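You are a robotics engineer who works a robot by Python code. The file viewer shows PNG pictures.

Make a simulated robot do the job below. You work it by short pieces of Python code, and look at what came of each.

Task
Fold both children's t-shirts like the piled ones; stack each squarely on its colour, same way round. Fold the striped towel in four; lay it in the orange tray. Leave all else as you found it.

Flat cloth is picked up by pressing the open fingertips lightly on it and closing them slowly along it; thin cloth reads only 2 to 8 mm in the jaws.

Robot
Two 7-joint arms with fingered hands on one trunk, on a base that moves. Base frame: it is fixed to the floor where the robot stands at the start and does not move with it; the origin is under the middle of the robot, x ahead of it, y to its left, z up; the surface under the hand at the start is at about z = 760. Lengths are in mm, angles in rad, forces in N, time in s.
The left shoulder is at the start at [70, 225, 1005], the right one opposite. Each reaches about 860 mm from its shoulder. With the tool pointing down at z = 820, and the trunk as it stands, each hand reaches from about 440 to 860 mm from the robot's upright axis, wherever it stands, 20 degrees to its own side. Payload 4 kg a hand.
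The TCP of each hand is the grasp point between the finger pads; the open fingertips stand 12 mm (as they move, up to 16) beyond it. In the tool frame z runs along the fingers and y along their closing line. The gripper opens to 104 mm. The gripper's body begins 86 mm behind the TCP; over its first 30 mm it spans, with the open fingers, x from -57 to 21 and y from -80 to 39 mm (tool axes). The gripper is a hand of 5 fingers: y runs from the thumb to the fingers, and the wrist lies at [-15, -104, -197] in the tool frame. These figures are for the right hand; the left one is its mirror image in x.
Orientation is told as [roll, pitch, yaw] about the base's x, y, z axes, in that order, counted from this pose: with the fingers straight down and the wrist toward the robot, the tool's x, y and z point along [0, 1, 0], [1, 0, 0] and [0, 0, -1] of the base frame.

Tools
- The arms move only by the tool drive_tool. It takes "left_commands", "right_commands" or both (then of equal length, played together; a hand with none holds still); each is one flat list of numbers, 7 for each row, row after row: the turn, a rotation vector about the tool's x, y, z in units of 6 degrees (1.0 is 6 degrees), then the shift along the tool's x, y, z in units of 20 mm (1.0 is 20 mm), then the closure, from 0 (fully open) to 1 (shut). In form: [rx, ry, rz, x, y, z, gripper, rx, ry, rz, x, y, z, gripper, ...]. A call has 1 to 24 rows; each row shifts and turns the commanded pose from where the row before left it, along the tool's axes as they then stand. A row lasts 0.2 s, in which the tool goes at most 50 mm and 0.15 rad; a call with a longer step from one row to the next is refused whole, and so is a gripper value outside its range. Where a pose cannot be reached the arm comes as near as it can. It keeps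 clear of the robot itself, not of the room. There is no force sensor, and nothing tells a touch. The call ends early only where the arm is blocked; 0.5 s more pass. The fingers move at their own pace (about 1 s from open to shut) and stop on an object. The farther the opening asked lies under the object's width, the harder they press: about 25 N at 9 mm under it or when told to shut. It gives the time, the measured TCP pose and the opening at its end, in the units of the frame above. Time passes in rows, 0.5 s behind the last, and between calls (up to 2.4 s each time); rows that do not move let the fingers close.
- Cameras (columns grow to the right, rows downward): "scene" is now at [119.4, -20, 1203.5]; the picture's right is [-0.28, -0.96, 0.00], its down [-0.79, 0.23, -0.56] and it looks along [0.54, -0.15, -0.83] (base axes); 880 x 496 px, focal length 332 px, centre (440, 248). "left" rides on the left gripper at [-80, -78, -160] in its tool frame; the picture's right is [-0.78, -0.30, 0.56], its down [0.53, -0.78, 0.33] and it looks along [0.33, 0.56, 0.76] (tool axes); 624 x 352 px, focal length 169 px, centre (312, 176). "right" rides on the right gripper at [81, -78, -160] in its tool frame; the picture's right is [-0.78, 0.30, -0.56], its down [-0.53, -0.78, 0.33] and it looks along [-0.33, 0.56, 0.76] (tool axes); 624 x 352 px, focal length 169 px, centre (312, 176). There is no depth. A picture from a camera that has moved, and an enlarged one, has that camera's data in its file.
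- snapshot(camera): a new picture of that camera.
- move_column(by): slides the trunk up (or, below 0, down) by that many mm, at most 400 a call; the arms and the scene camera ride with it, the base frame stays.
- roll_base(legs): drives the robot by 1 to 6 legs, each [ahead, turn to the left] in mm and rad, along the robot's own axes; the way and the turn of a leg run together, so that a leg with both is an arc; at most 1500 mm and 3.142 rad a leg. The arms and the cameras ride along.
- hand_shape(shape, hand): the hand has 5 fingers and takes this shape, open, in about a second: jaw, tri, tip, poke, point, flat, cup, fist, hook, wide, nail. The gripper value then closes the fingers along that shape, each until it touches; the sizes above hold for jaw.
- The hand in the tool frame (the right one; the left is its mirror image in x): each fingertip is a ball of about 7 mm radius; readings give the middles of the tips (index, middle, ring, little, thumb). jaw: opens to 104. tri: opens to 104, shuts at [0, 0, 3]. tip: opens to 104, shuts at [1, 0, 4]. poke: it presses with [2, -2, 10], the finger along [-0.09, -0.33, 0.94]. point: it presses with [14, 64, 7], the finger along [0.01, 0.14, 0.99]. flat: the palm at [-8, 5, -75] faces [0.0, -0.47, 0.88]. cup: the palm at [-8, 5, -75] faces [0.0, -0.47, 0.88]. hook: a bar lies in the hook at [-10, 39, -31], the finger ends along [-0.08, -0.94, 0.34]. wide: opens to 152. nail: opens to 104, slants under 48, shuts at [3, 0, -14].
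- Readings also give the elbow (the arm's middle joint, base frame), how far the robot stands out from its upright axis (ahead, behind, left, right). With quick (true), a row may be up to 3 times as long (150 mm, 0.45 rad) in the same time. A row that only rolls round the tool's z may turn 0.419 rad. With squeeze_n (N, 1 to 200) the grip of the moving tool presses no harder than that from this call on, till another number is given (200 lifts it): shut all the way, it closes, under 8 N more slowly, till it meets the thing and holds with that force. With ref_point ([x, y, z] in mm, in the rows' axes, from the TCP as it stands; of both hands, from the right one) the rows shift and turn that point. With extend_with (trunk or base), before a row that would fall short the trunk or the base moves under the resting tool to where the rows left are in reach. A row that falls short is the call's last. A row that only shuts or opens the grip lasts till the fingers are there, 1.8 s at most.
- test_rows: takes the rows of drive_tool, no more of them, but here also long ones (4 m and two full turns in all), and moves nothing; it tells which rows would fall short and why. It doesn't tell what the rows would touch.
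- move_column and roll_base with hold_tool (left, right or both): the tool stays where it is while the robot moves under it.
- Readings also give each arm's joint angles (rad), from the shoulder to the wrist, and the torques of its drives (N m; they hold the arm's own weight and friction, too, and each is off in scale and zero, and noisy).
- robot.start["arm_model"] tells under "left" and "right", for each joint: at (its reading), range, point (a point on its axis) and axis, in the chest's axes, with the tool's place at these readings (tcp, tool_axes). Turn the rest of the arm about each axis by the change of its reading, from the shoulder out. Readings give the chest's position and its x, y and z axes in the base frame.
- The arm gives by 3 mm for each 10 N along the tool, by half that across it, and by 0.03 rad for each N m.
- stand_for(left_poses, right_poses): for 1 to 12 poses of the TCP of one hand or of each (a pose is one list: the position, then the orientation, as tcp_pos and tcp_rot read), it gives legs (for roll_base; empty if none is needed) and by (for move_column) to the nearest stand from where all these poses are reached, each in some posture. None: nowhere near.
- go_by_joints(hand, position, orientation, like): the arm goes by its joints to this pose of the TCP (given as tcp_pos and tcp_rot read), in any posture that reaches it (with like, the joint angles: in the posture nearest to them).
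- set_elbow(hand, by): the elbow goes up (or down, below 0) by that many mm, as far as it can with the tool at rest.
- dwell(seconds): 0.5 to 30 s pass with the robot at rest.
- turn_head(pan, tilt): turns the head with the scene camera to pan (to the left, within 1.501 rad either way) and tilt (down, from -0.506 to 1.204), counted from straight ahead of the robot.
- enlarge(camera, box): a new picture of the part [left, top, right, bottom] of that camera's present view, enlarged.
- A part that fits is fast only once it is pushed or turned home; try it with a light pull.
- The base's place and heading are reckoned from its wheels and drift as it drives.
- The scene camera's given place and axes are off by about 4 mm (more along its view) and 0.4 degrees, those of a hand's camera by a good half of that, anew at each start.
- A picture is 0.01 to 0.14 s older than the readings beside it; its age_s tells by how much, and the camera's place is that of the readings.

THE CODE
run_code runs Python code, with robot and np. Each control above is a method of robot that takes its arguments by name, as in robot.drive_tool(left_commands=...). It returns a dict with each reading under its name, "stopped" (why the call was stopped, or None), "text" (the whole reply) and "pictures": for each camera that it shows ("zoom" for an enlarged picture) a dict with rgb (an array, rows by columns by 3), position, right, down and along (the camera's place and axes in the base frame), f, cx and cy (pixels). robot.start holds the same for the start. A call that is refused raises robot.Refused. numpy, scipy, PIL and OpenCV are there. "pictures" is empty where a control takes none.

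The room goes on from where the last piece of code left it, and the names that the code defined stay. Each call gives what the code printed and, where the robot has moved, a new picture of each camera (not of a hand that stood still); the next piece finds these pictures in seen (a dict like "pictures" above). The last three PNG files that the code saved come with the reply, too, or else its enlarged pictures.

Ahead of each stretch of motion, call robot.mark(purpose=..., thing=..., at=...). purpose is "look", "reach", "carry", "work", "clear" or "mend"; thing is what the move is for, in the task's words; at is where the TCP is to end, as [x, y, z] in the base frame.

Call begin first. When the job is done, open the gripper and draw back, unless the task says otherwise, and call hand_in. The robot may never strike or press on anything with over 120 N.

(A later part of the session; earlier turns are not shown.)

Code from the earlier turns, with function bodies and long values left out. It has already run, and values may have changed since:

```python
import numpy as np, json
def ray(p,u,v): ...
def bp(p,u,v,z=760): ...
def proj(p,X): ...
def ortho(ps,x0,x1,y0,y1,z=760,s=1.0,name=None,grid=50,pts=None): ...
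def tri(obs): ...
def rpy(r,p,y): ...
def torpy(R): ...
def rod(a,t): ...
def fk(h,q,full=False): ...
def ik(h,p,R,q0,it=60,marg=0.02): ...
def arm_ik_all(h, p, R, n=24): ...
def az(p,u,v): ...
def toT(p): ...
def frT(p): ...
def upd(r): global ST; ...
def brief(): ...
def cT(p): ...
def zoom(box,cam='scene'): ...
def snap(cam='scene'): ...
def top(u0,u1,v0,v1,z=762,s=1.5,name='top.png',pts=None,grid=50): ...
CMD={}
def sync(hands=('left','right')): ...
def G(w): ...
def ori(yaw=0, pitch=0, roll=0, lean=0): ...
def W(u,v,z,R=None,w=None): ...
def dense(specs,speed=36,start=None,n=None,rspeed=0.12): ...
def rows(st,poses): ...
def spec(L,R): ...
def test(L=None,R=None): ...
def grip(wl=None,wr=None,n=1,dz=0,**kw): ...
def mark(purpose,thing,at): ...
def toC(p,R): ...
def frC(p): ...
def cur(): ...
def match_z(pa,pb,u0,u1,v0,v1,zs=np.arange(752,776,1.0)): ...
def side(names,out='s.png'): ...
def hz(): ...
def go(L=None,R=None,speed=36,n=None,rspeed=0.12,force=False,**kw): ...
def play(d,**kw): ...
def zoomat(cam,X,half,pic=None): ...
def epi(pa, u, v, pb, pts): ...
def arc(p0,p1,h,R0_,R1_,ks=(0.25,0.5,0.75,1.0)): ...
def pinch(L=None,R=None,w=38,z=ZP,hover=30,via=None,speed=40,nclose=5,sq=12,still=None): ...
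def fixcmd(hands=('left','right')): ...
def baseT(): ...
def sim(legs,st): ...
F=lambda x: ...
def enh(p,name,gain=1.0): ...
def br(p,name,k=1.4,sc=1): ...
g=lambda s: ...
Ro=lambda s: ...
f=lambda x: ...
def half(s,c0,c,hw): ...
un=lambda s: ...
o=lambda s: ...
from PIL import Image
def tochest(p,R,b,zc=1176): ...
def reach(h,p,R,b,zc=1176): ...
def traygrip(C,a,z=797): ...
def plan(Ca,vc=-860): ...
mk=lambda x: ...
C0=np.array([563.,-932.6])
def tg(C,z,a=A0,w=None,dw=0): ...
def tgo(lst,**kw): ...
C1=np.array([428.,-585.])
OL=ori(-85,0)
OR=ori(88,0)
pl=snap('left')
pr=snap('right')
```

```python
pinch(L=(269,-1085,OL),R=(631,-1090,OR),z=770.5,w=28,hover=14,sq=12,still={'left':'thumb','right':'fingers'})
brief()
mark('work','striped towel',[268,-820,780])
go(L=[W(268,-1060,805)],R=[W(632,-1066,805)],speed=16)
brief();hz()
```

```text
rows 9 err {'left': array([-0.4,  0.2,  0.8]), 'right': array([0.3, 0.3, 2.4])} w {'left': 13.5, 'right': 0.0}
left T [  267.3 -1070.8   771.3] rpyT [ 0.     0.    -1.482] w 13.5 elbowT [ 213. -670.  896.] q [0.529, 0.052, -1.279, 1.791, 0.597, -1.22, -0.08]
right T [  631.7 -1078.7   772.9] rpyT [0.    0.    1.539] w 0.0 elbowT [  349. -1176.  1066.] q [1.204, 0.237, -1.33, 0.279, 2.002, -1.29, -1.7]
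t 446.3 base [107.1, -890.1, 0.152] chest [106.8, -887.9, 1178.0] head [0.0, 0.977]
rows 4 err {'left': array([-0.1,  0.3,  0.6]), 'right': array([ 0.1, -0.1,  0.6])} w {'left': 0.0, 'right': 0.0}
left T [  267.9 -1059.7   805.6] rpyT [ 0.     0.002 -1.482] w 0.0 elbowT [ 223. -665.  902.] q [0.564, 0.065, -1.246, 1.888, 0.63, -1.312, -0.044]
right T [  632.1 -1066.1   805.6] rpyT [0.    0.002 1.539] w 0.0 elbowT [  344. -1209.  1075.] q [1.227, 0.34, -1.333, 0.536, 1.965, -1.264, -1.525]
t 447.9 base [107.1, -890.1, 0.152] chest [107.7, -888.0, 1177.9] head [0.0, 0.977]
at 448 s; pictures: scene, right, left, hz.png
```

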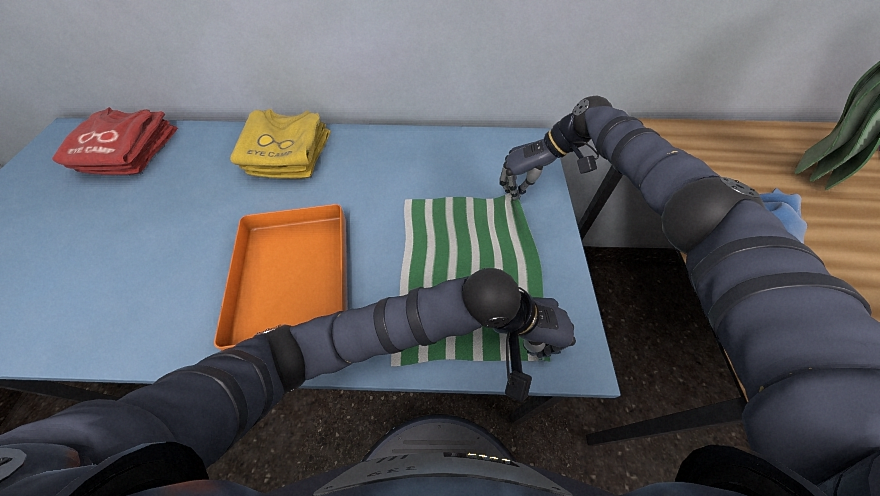

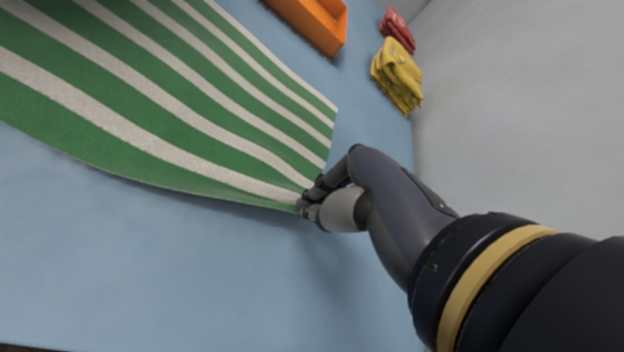

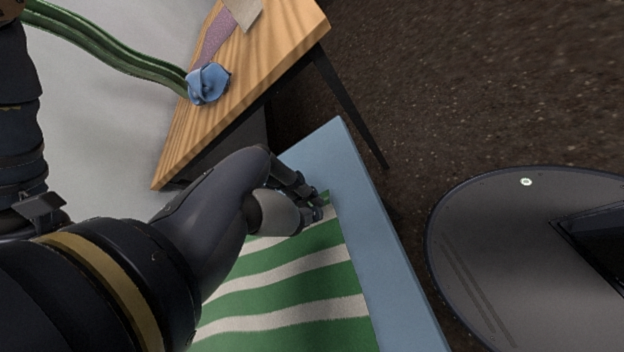

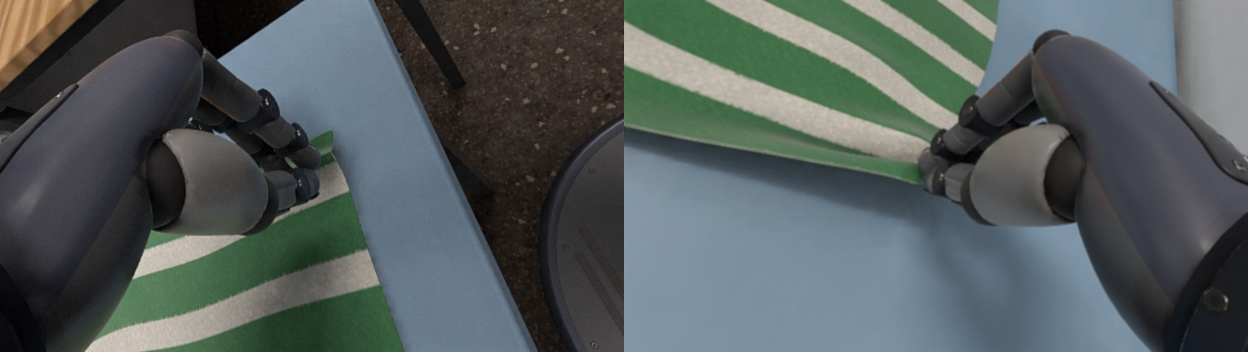

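```python
pa=[(-1025,842),(-960,868),(-895,848),(-848,805)]
tl=[0,-6,-14,-22]
go(L=[W(267,v,z,ori(-85,t)) for (v,z),t in zip(pa,tl)],R=[W(634,v-5,z,ori(88,-t)) for (v,z),t in zip(pa,tl)],speed=24)
brief();hz();top(200,700,-1120,-740,762,1.8)
```

```text
Traceback (most recent call last):
  File "code153", line 3, in <module>
    go(L=[W(267,v,z,ori(-85,t)) for (v,z),t in zip(pa,tl)],R=[W(634,v-5,z,ori(88,-t)) for (v,z),t in zip(pa,tl)],speed=24)
    ~~^^^^^^^^^^^^^^^^^^^^^^^^^^^^^^^^^^^^^^^^^^^^^^^^^^^^^^^^^^^^^^^^^^^^^^^^^^^^^^^^^^^^^^^^^^^^^^^^^^^^^^^^^^^^^^^^^^^^
  File "code22", line 7, in go
    raise RuntimeError('not moved: '+t.split('fingertips')[0])
RuntimeError: not moved: right hand would fall short: row 10, 11, 12 (row 10: the arm is stretched; short by 16.0 mm and 0.035 rad; no clear posture reaches the last pose from here; it does with the base 100.0 mm ahead and 0.0 to the left; it does with the tool turned by [0.401, -0.297, 0.14] rad about the base axes; with extend_with the robot looks for a place from which the rows are in reach)
left
at 448 s; pictures: scene
```

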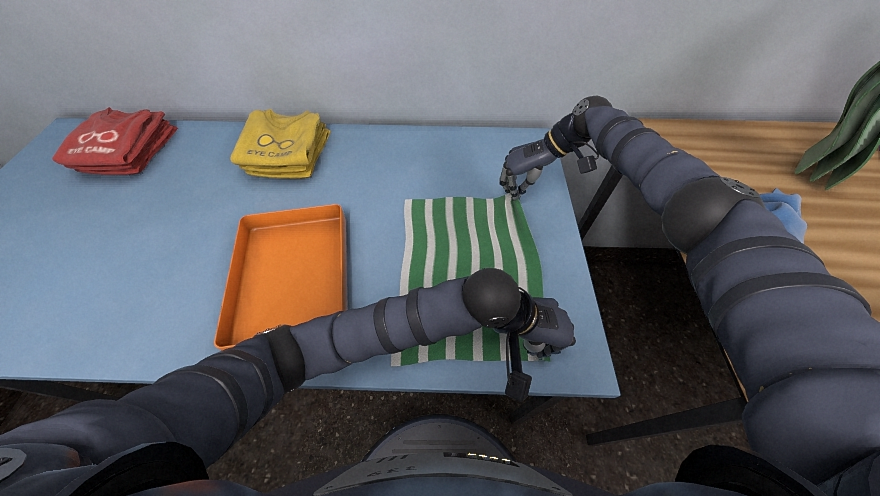

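```python
b=baseT()
for pit,le in [(0,0),(0,-8),(10,-10),(15,-15),(20,-18)]:
    out=[]
    for p in ([634,-853,805],[634,-822,778],[634,-790,778]):
        q,e,_=reach('right',p,ori(88,pit,0,le),b);out.append((round(e),round(q[3],2)))
    print(pit,le,out)
```

```text
0 0 [(8, np.float64(0.18)), (26, np.float64(0.08)), (38, np.float64(0.08))]
0 -8 [(0, np.float64(0.61)), (0, np.float64(0.29)), (10, np.float64(0.2))]
10 -10 [(0, np.float64(0.63)), (0, np.float64(0.28)), (16, np.float64(0.33))]
15 -15 [(0, np.float64(0.75)), (0, np.float64(0.52)), (2, np.float64(0.21))]
20 -18 [(0, np.float64(0.79)), (0, np.float64(0.55)), (2, np.float64(0.28))]
at 448 s; pictures: none, as the robot has not moved
```

```python
pa=[(-1025,842),(-960,868),(-895,848),(-848,805)]
tl=[0,-6,-14,-20];tr=[(0,-3),(4,-8),(10,-14),(15,-17)]
go(L=[W(267,v,z,ori(-85,t)) for (v,z),t in zip(pa,tl)],R=[W(634,v-5,z,ori(88,t[0],0,t[1])) for (v,z),t in zip(pa,tr)],speed=24)
brief();hz();top(200,700,-1120,-740,762,1.8)
```

```text
rows 12 err {'left': array([0.2, 0.1, 0.3]), 'right': array([-0.2,  0.6,  0. ])} w {'left': 0.0, 'right': 0.0}
left T [ 267.2 -847.9  805.3] rpyT [ 0.    -0.353 -1.485] w 0.0 elbowT [ 104. -419.  971.] q [0.244, 0.908, -0.929, 2.229, 1.288, -0.698, -0.709]
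right T [ 633.8 -852.4  805. ] rpyT [-0.306  0.237  1.466] w 0.0 elbowT [  363. -1108.  1097.] q [1.333, 0.033, -1.693, 0.819, 1.557, -0.829, -0.82]
t 450.9 base [107.1, -890.1, 0.152] chest [107.8, -887.9, 1177.3] head [0.0, 0.977]
at 451 s; pictures: scene, right, left, hz.png, top.png
```

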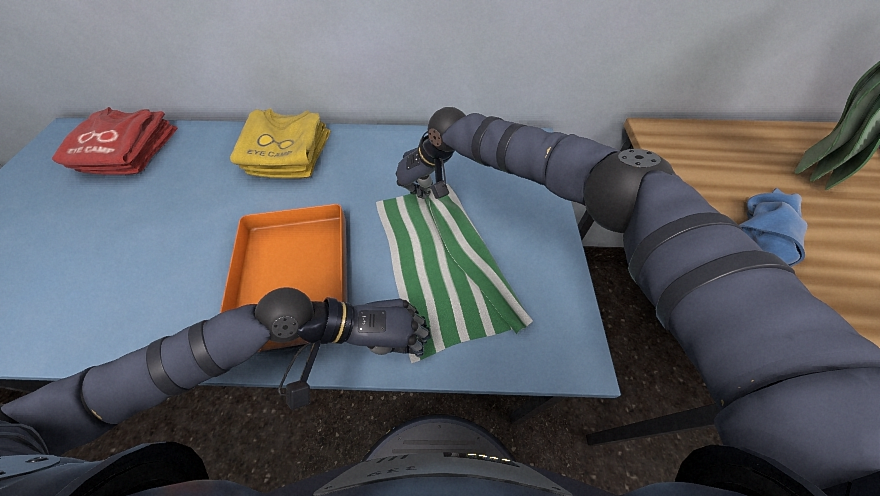

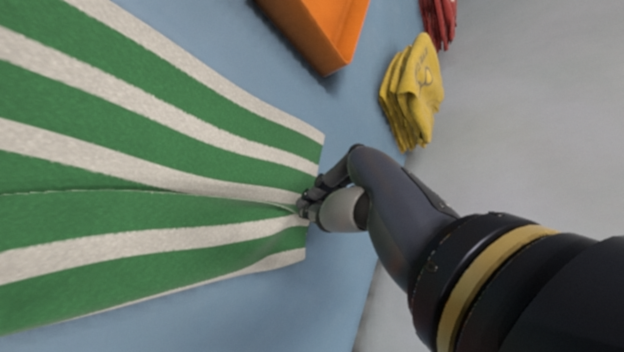

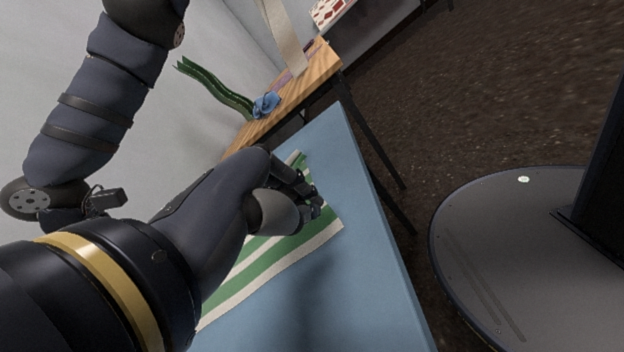

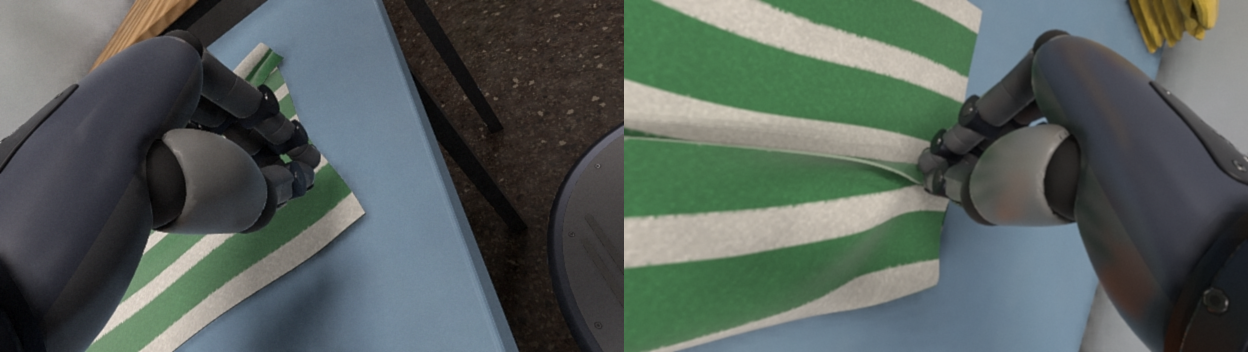

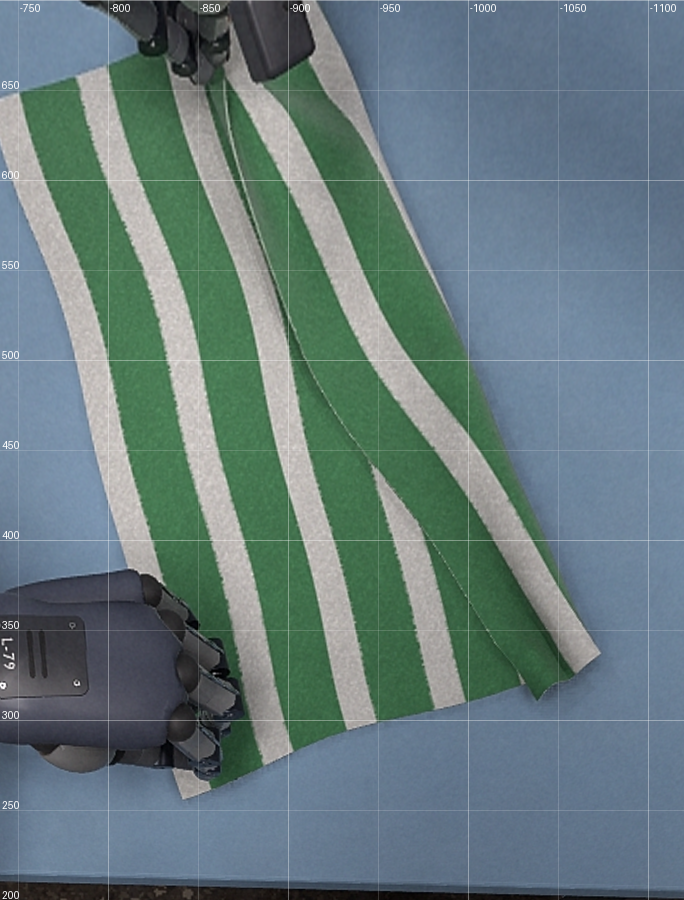

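```python
pl=snap('left');ps=snap('scene');pr=snap('right')
a=zoomat('left',[325,-1045,768],50,pl);br(a,'a.png',1.3,1)
b_=zoomat('scene',[335,-1040,768],65,ps);br(b_,'b.png',1.2,1)
c_=zoomat('right',[634,-855,795],40,pr);br(c_,'c.png',1.3,1)
```

```text
at 451 s; pictures: a.png, b.png, c.png
```

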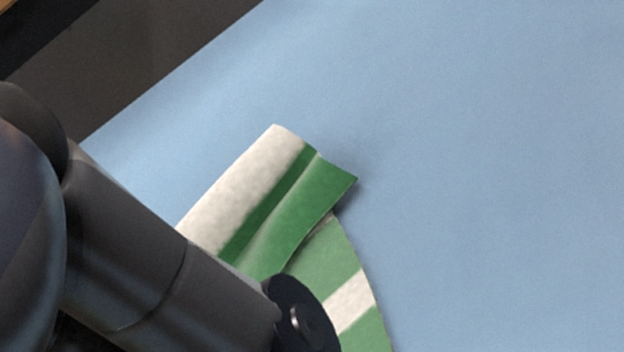

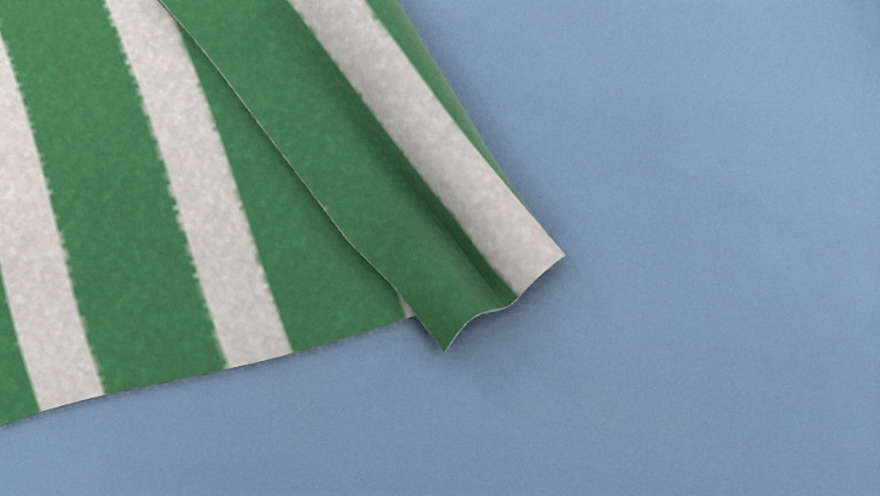

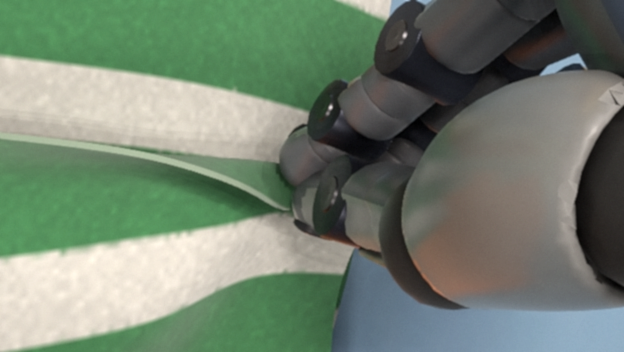

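```python
print('corner',tri([(b_,444,351),(a,358,178)]))
print('crease',tri([(b_,517,299),(a,318,153)]))
print('fold tip',tri([(b_,565,256),(a,274,124)]))
print('bottom near edge',[np.round(bp(b_,*q,760.5)) for q in [(415,316),(290,353),(105,395)]],[np.round(bp(a,*q,760.5)) for q in [(335,216),(362,268)]])
for z in (762,768,774): print(z,'flap edge scene',[np.round(bp(b_,*q,z)[:2]).tolist() for q in [(415,316),(380,275),(340,232),(250,120)]],'left',[np.round(bp(a,*q,z)[:2]).tolist() for q in [(331,210),(305,242),(282,270)]])
```

```text
corner (array([  311. , -1037.4,   764.5]), array([1.3, 1.3]))
crease (array([  323.5, -1057.3,   768.2]), array([1., 1.]))
fold tip (array([  331.5, -1068.4,   778.8]), array([1.4, 1.4]))
bottom near edge [array([  321., -1032.,   760.]), array([ 310., -998.,  760.]), array([ 299., -950.,  760.])] [array([  324., -1034.,   760.]), array([  314., -1003.,   760.])]
762 flap edge scene [[320.0, -1032.0], [331.0, -1024.0], [343.0, -1014.0], [376.0, -993.0]] left [[324.0, -1036.0], [334.0, -1029.0], [342.0, -1023.0]]
768 flap edge scene [[318.0, -1030.0], [329.0, -1023.0], [341.0, -1013.0], [373.0, -992.0]] left [[319.0, -1025.0], [328.0, -1018.0], [336.0, -1012.0]]
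774 flap edge scene [[316.0, -1029.0], [327.0, -1021.0], [338.0, -1012.0], [370.0, -991.0]] left [[314.0, -1013.0], [323.0, -1007.0], [330.0, -1001.0]]
at 451 s; pictures: none, as the robot has not moved
```

```python
mark('mend','striped towel',[337,-1039,774])
OL=ori(-58,0)
go(L=[W(300,-940,830,ori(-72,-8),34),W(337,-1038,800,OL,34)],speed=36)
brief();hz()
pl=snap('left')
ortho([pl],280,400,-1100,-980,z=766,s=5,name='a.png',grid=20,pts=[CMD['left']['p'],CMD['left']['p']-24*OL[:,1],CMD['left']['p']+24*OL[:,1]])
```

```text
rows 7 err {'left': array([ 0. , -0.1,  1.1])} w {'left': 33.2}
left T [  337.  -1038.1   801.1] rpyT [ 0.     0.003 -1.018] w 33.2 elbowT [ 193. -672.  884.] q [0.452, 0.042, -1.087, 1.866, 0.326, -1.381, 0.208]
right T [ 634.  -852.5  805.7] rpyT [-0.306  0.237  1.466] w 0.0 elbowT [  363. -1109.  1097.] q [1.335, 0.033, -1.691, 0.82, 1.557, -0.829, -0.82]
t 452.9 base [107.1, -890.1, 0.152] chest [107.7, -887.9, 1176.9] head [0.0, 0.977]
at 453 s; pictures: scene, left, hz.png, a.png
```

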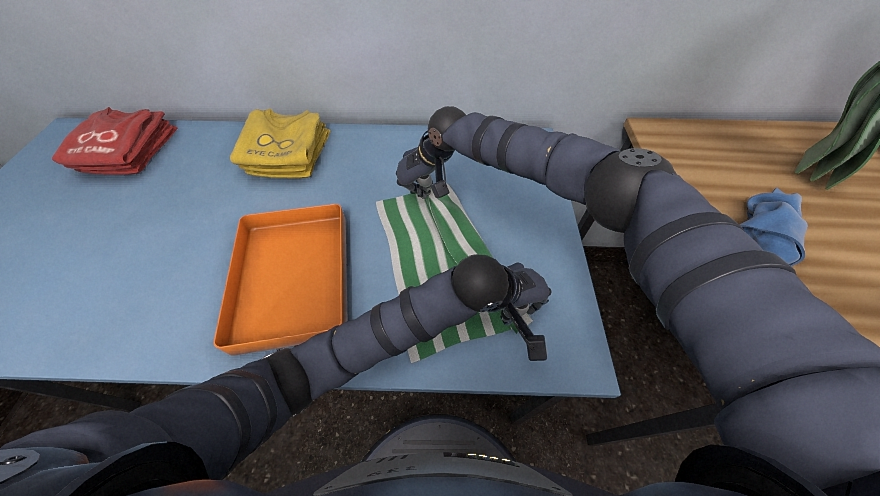

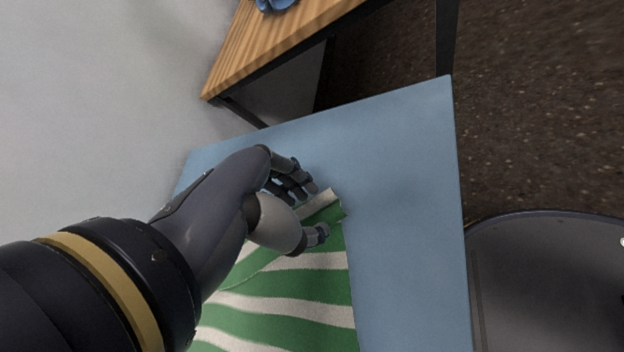

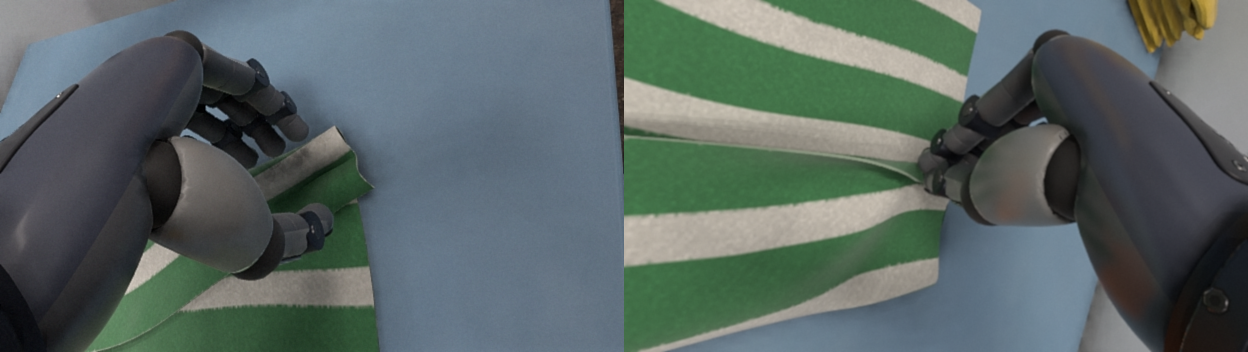

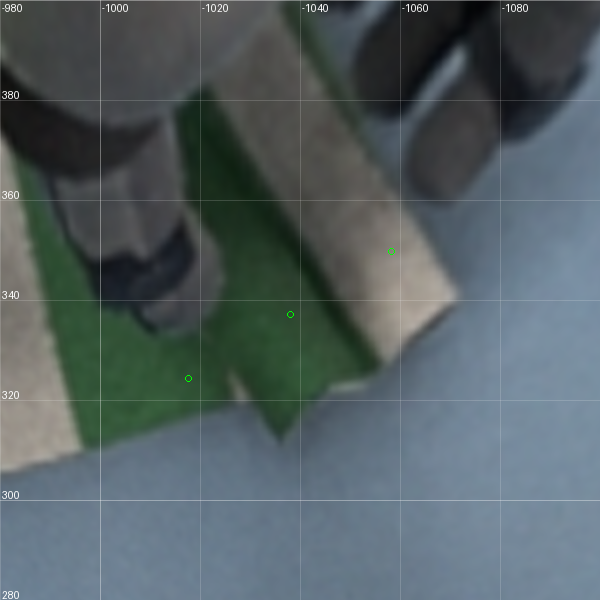

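```python
pinch(L=(335,-1034,OL),z=773,w=27,hover=14,sq=14,nclose=6)
brief();hz();Image.open('hz.png').save('a.png')
go(L=[W(330,-1022,798)],speed=12)
brief();hz()
```

```text
rows 10 err {'left': array([ 0.1, -0.3,  0.5])} w {'left': 8.9}
left T [  335.1 -1034.3   773.5] rpyT [ 0.     0.    -1.009] w 8.9 elbowT [ 182. -663.  878.] q [0.414, 0.07, -1.103, 1.831, 0.298, -1.3, 0.201]
right T [ 633.9 -852.6  805.8] rpyT [-0.306  0.237  1.466] w 0.0 elbowT [  363. -1109.  1097.] q [1.335, 0.033, -1.691, 0.82, 1.557, -0.829, -0.82]
t 455.7 base [107.1, -890.1, 0.152] chest [107.6, -888.0, 1176.9] head [0.0, 0.977]
rows 4 err {'left': array([-0.4,  0.1,  0.1])} w {'left': 6.8}
left T [  329.6 -1021.9   798.1] rpyT [ 0.     0.002 -1.009] w 6.8 elbowT [ 185. -656.  880.] q [0.422, 0.091, -1.084, 1.923, 0.318, -1.381, 0.213]
right T [ 634.  -852.6  805.7] rpyT [-0.306  0.237  1.466] w 0.0 elbowT [  363. -1109.  1097.] q [1.335, 0.033, -1.691, 0.82, 1.557, -0.829, -0.82]
t 458.4 base [107.1, -890.1, 0.152] chest [107.7, -888.0, 1176.9] head [0.0, 0.977]
at 459 s; pictures: scene, left, a.png, hz.png
```

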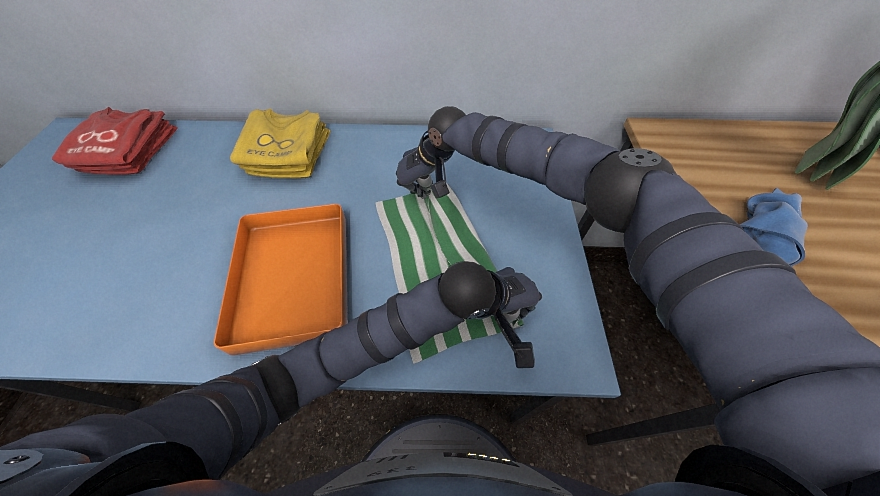

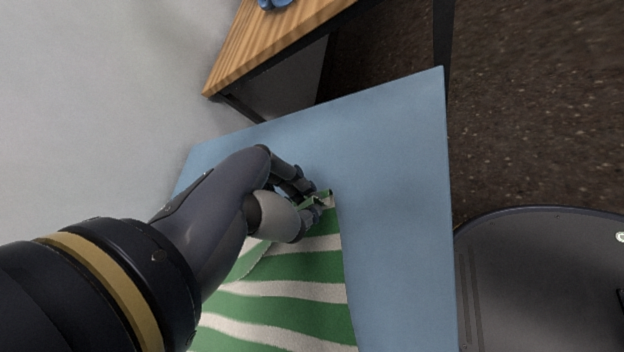

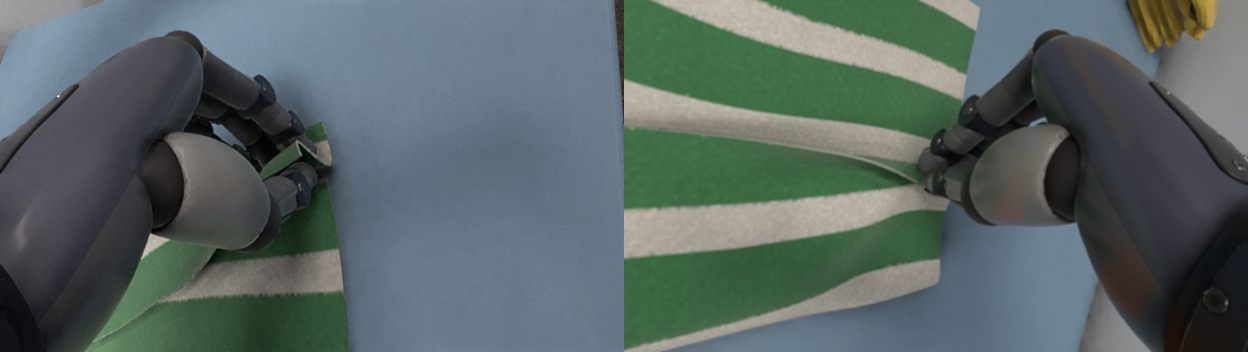

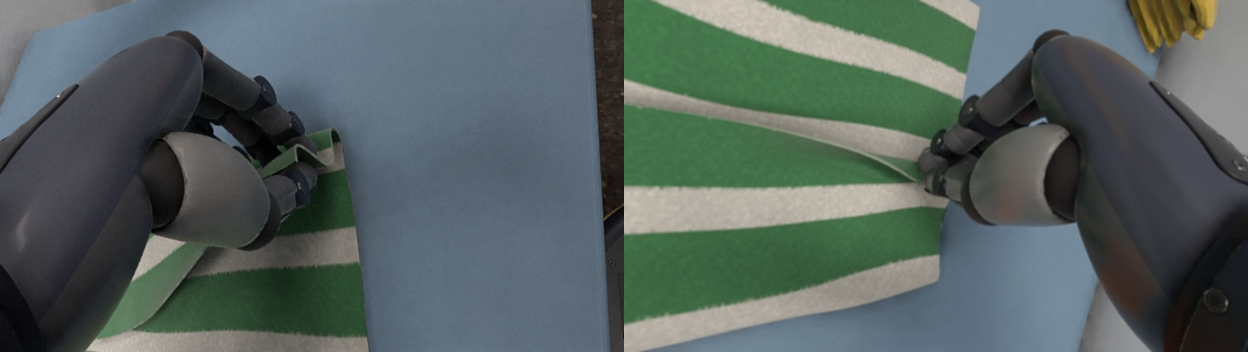

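```python
ps=snap('scene')
zz=zoom([350,170,560,380]);
ortho([ps,zz],200,720,-1100,-700,z=761,s=1.8,name='top.png')
b=baseT()
for yw,pit,le in [(102,0,-20),(102,10,-25),(95,10,-22),(100,15,-30),(90,10,-20)]:
    out=[]
    for p in ([635,-790,810],[629,-757,778],[622,-730,778]):
        q,e,_=reach('right',p,ori(yw,pit,0,le),b);out.append((round(e),round(float(q[3]),2)))
    print(yw,pit,le,out)
a=zoomat('left',CMD['left']['p']-[0,0,5],35);br(a,'a.png',1.6,1)
```

```text
102 0 -20 [(0, 0.53), (4, 0.17), (12, 0.23)]
102 10 -25 [(0, 0.71), (0, 0.45), (5, 0.38)]
95 10 -22 [(0, 0.7), (0, 0.43), (6, 0.36)]
100 15 -30 [(0, 0.83), (0, 0.61), (0, 0.48)]
90 10 -20 [(0, 0.69), (0, 0.41), (6, 0.36)]
at 464 s; pictures: top.png, a.png
```

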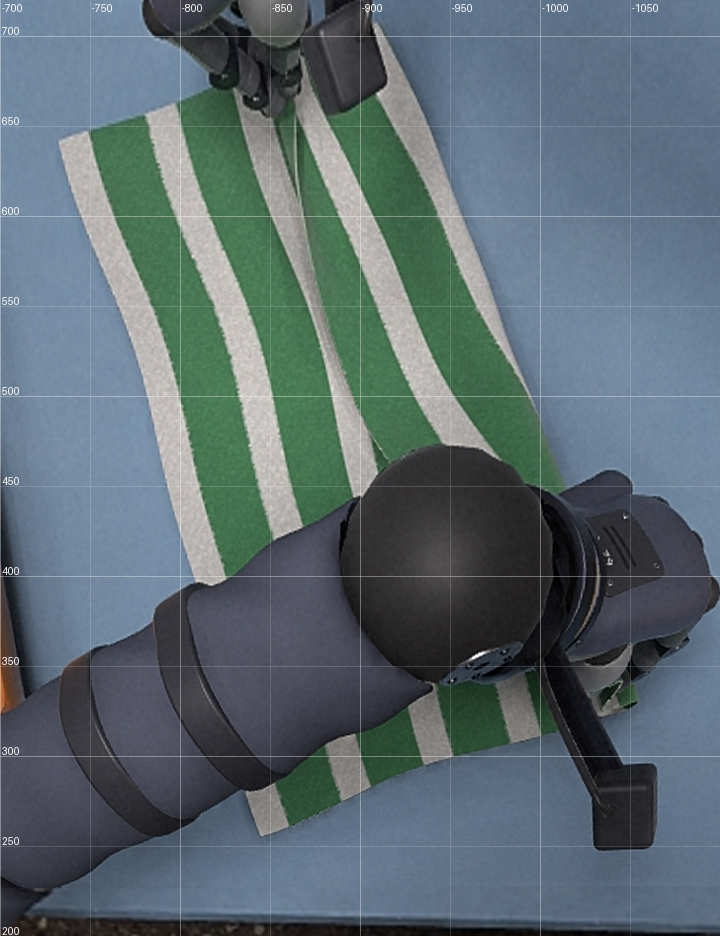

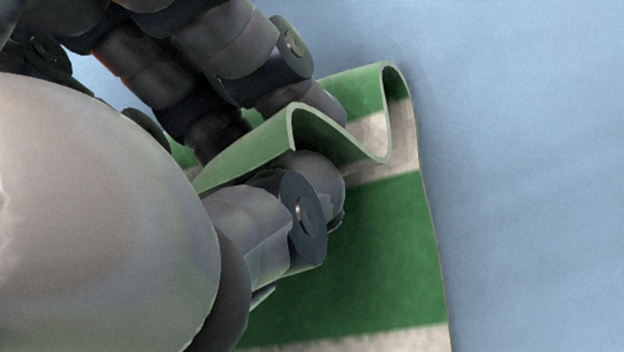

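```python
go(L=[W(308,-1038,840,ori(-72,0)),W(281,-1066,872,ori(-86,0))],R=[W(644,-940,850,ori(88,6,0,-12)),W(638,-1066,872,ori(88,0,0,-5))],speed=22)
brief();hz();top(200,720,-1120,-720,761,1.8)
```

```text
rows 12 err {'left': array([-0.1,  0.5,  0.7]), 'right': array([-0.2,  0.5,  0.7])} w {'left': 6.8, 'right': 0.0}
left T [  280.9 -1065.5   872.7] rpyT [ 0.     0.    -1.503] w 6.8 elbowT [ 243. -694.  917.] q [0.634, -0.024, -1.131, 1.93, 0.709, -1.492, -0.047]
right T [  637.8 -1065.5   872.7] rpyT [-0.092 -0.004  1.534] w 0.0 elbowT [  335. -1257.  1107.] q [1.319, 0.497, -1.395, 0.85, 1.979, -1.185, -1.368]
t 469.9 base [107.1, -890.1, 0.152] chest [107.7, -888.0, 1177.6] head [0.0, 0.977]
at 470 s; pictures: scene, right, left, hz.png, top.png
```

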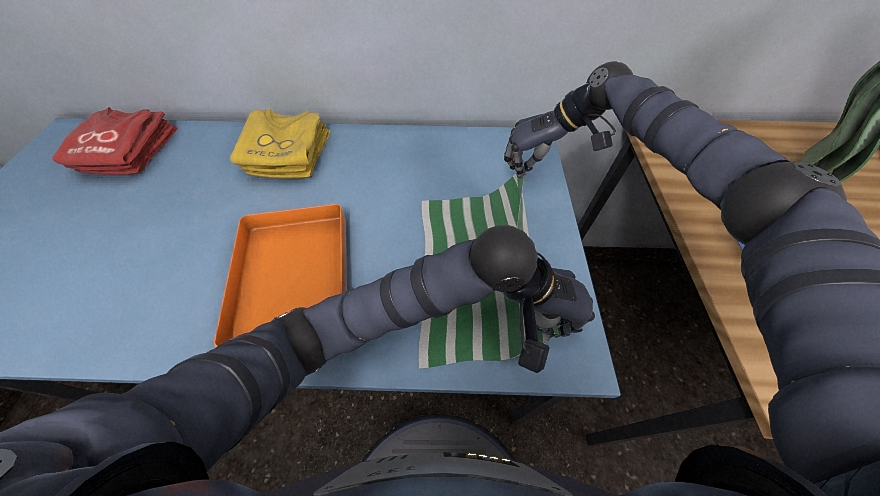

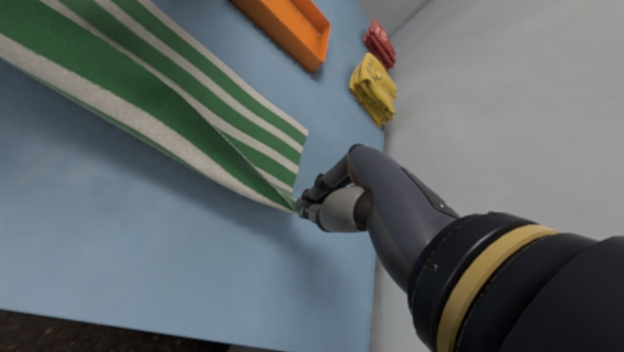

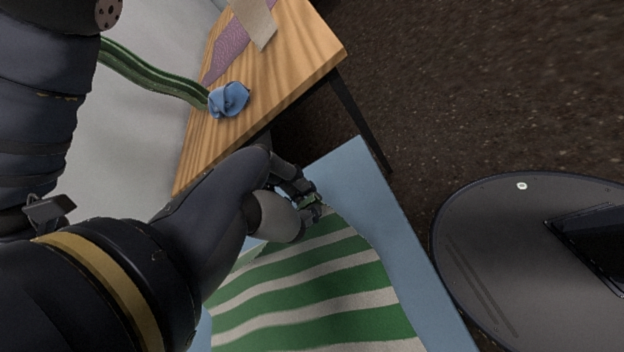

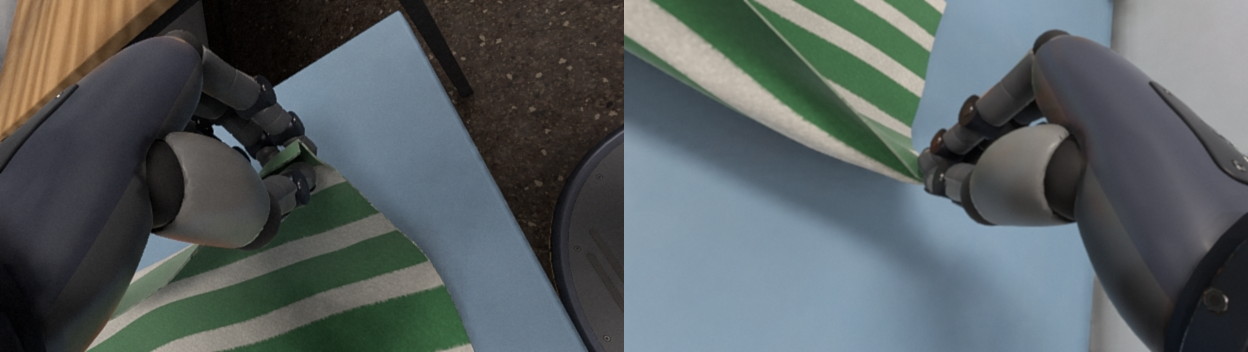

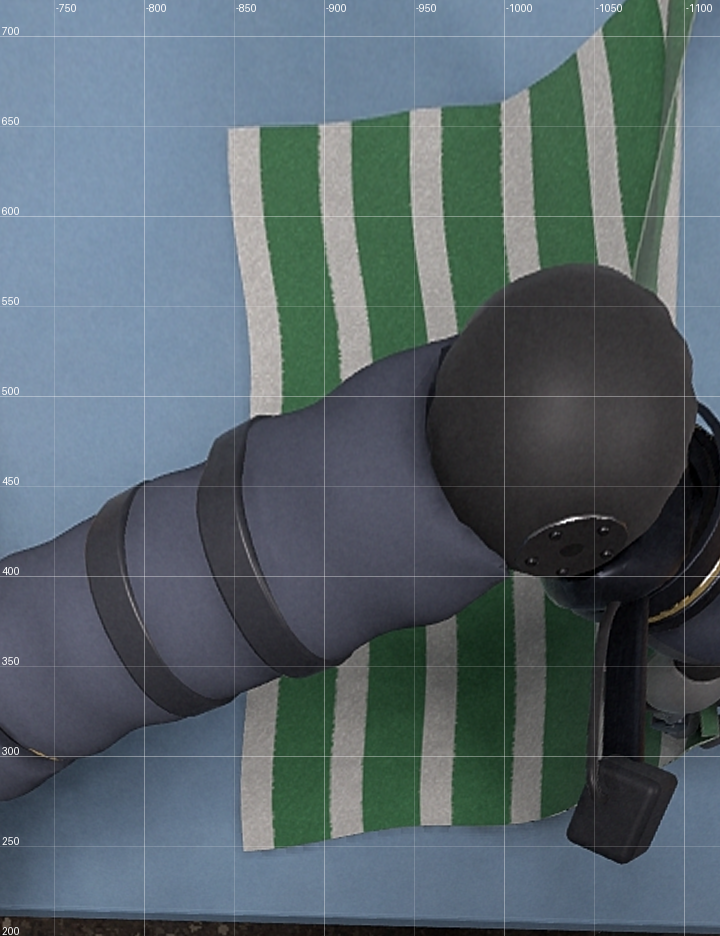

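```python
mark('work','striped towel',[268,-880,780])
go(L=[W(274,-1015,880,ori(-88,-4)),W(270,-955,858,ori(-88,-14)),W(268,-908,812,ori(-88,-24))],
   R=[W(634,-1005,882,ori(89,4,0,-8)),W(631,-942,860,ori(90,10,0,-14)),W(629,-892,812,ori(90,16,0,-18))],speed=20)
brief();hz();top(200,720,-1120,-720,761,1.8)
```

```text
rows 11 err {'left': array([ 0.6,  0.2, -0.2]), 'right': array([-0.2,  0.6,  0.8])} w {'left': 6.8, 'right': 0.0}
left T [ 268.6 -907.8  811.8] rpyT [-0.005 -0.421 -1.534] w 6.8 elbowT [ 109. -472.  920.] q [0.215, 0.682, -0.881, 2.169, 1.222, -0.815, -0.717]
right T [ 628.8 -891.4  812.8] rpyT [-0.328  0.265  1.482] w 0.0 elbowT [  364. -1151.  1105.] q [1.356, 0.162, -1.703, 0.991, 1.501, -0.836, -0.782]
t 473.1 base [107.1, -890.1, 0.152] chest [107.7, -888.0, 1177.2] head [0.0, 0.977]
at 475 s; pictures: scene, right, left, hz.png, top.png
```

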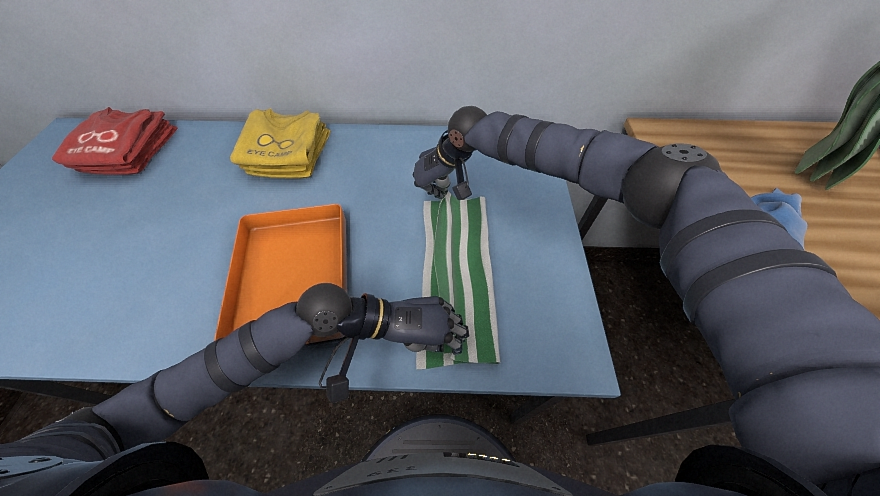

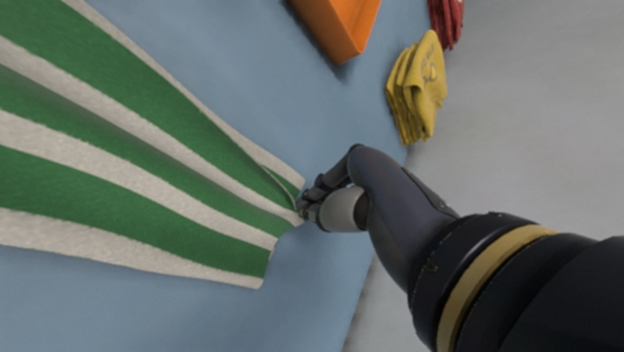

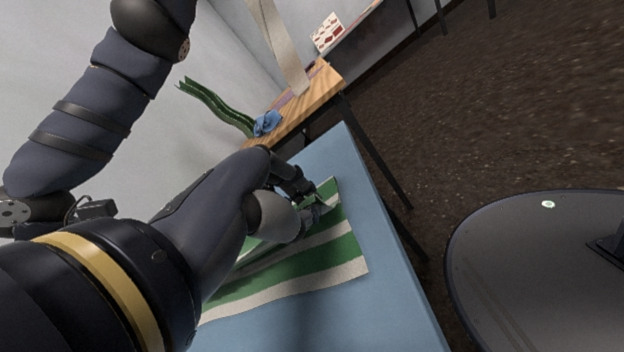

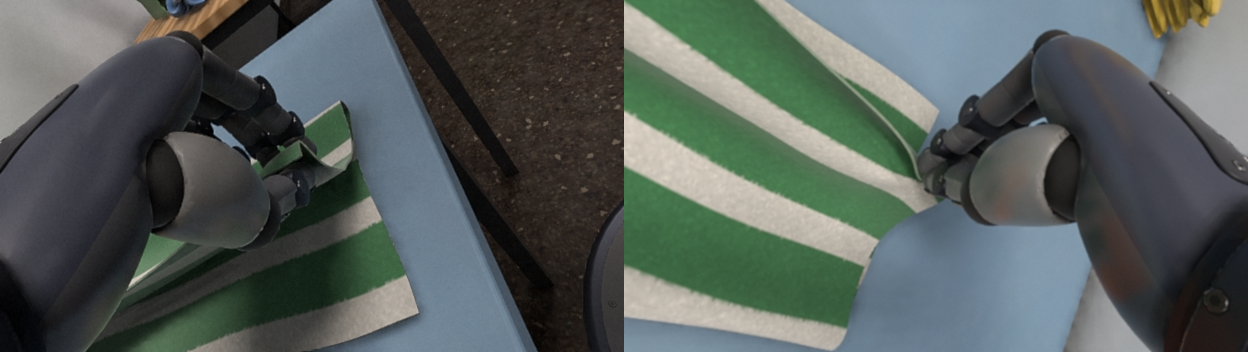

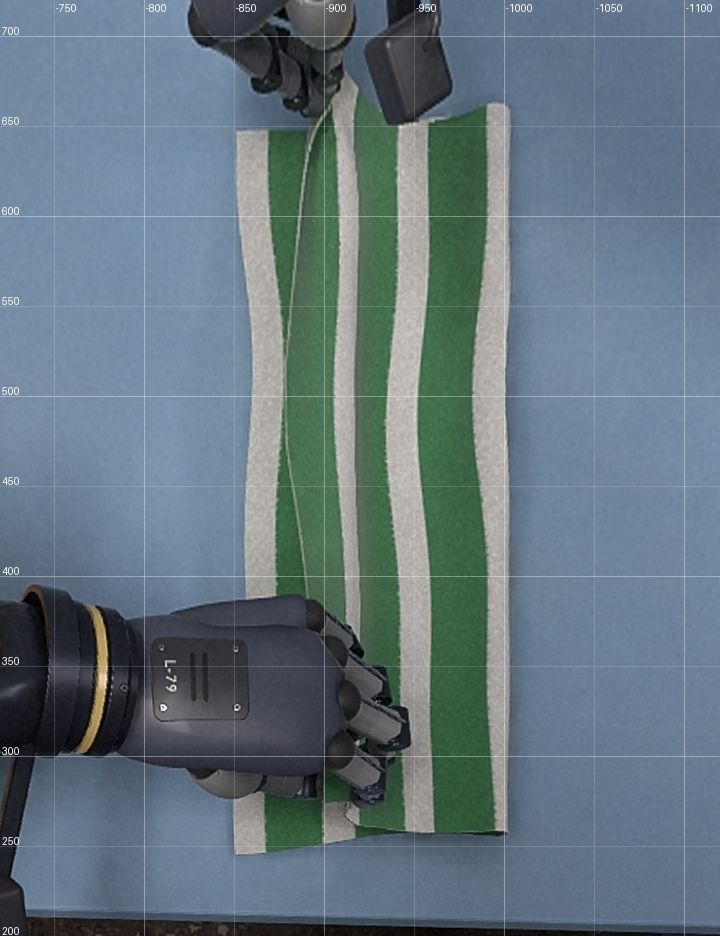

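```python
go(L=[W(265,-884,792,ori(-88,-28)),W(264,-872,780,ori(-88,-30))],R=[W(626,-871,792,ori(90,18,0,-18)),W(625,-859,780,ori(90,20,0,-18))],speed=12)
brief();hz();Image.open('hz.png').save('a.png')
mark('clear','striped towel',[270,-815,830])
go(L=[W(264,-870,783,w=20),W(264,-852,783,w=22),W(264,-832,790),W(272,-815,835,ori(-85,-18),28)],
   R=[W(625,-857,782,w=18),W(625,-842,782,w=20),W(624,-824,790),W(605,-830,845,ori(88,5,0,-14),28)],speed=14)
brief();hz();top(200,720,-1120,-720,762,1.8)
```

```text
rows 6 err {'left': array([ 0.6, -0.1,  0.8]), 'right': array([-1. ,  0.7,  0.4])} w {'left': 6.8, 'right': 0.0}
left T [ 264.6 -872.1  780.8] rpyT [-0.003 -0.524 -1.534] w 6.8 elbowT [  78. -445.  937.] q [0.099, 0.789, -0.831, 2.066, 1.587, -0.686, -1.15]
right T [ 624.  -858.3  780.4] rpyT [-0.333  0.332  1.462] w 0.0 elbowT [  361. -1099.  1088.] q [1.307, 0.005, -1.737, 0.82, 1.447, -0.845, -0.747]
t 479.3 base [107.1, -890.1, 0.152] chest [107.6, -887.9, 1177.2] head [0.0, 0.977]
rows 9 err {'left': array([0.3, 0.5, 0.1]), 'right': array([-0.1,  0.7,  0.3])} w {'left': 28.1, 'right': 27.0}
left T [ 272.3 -814.5  835.1] rpyT [ 0.002 -0.318 -1.478] w 28.1 elbowT [  91. -400.  990.] q [0.195, 0.988, -0.764, 2.302, 1.375, -0.792, -0.709]
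right T [ 604.9 -829.3  845.3] rpyT [-0.251  0.082  1.518] w 27.0 elbowT [  362. -1145.  1096.] q [1.319, 0.147, -1.553, 1.038, 1.56, -0.845, -0.789]
t 481.6 base [107.1, -890.1, 0.152] chest [107.5, -887.7, 1177.2] head [0.0, 0.977]
at 482 s; pictures: scene, right, left, a.png, hz.png, top.png
```

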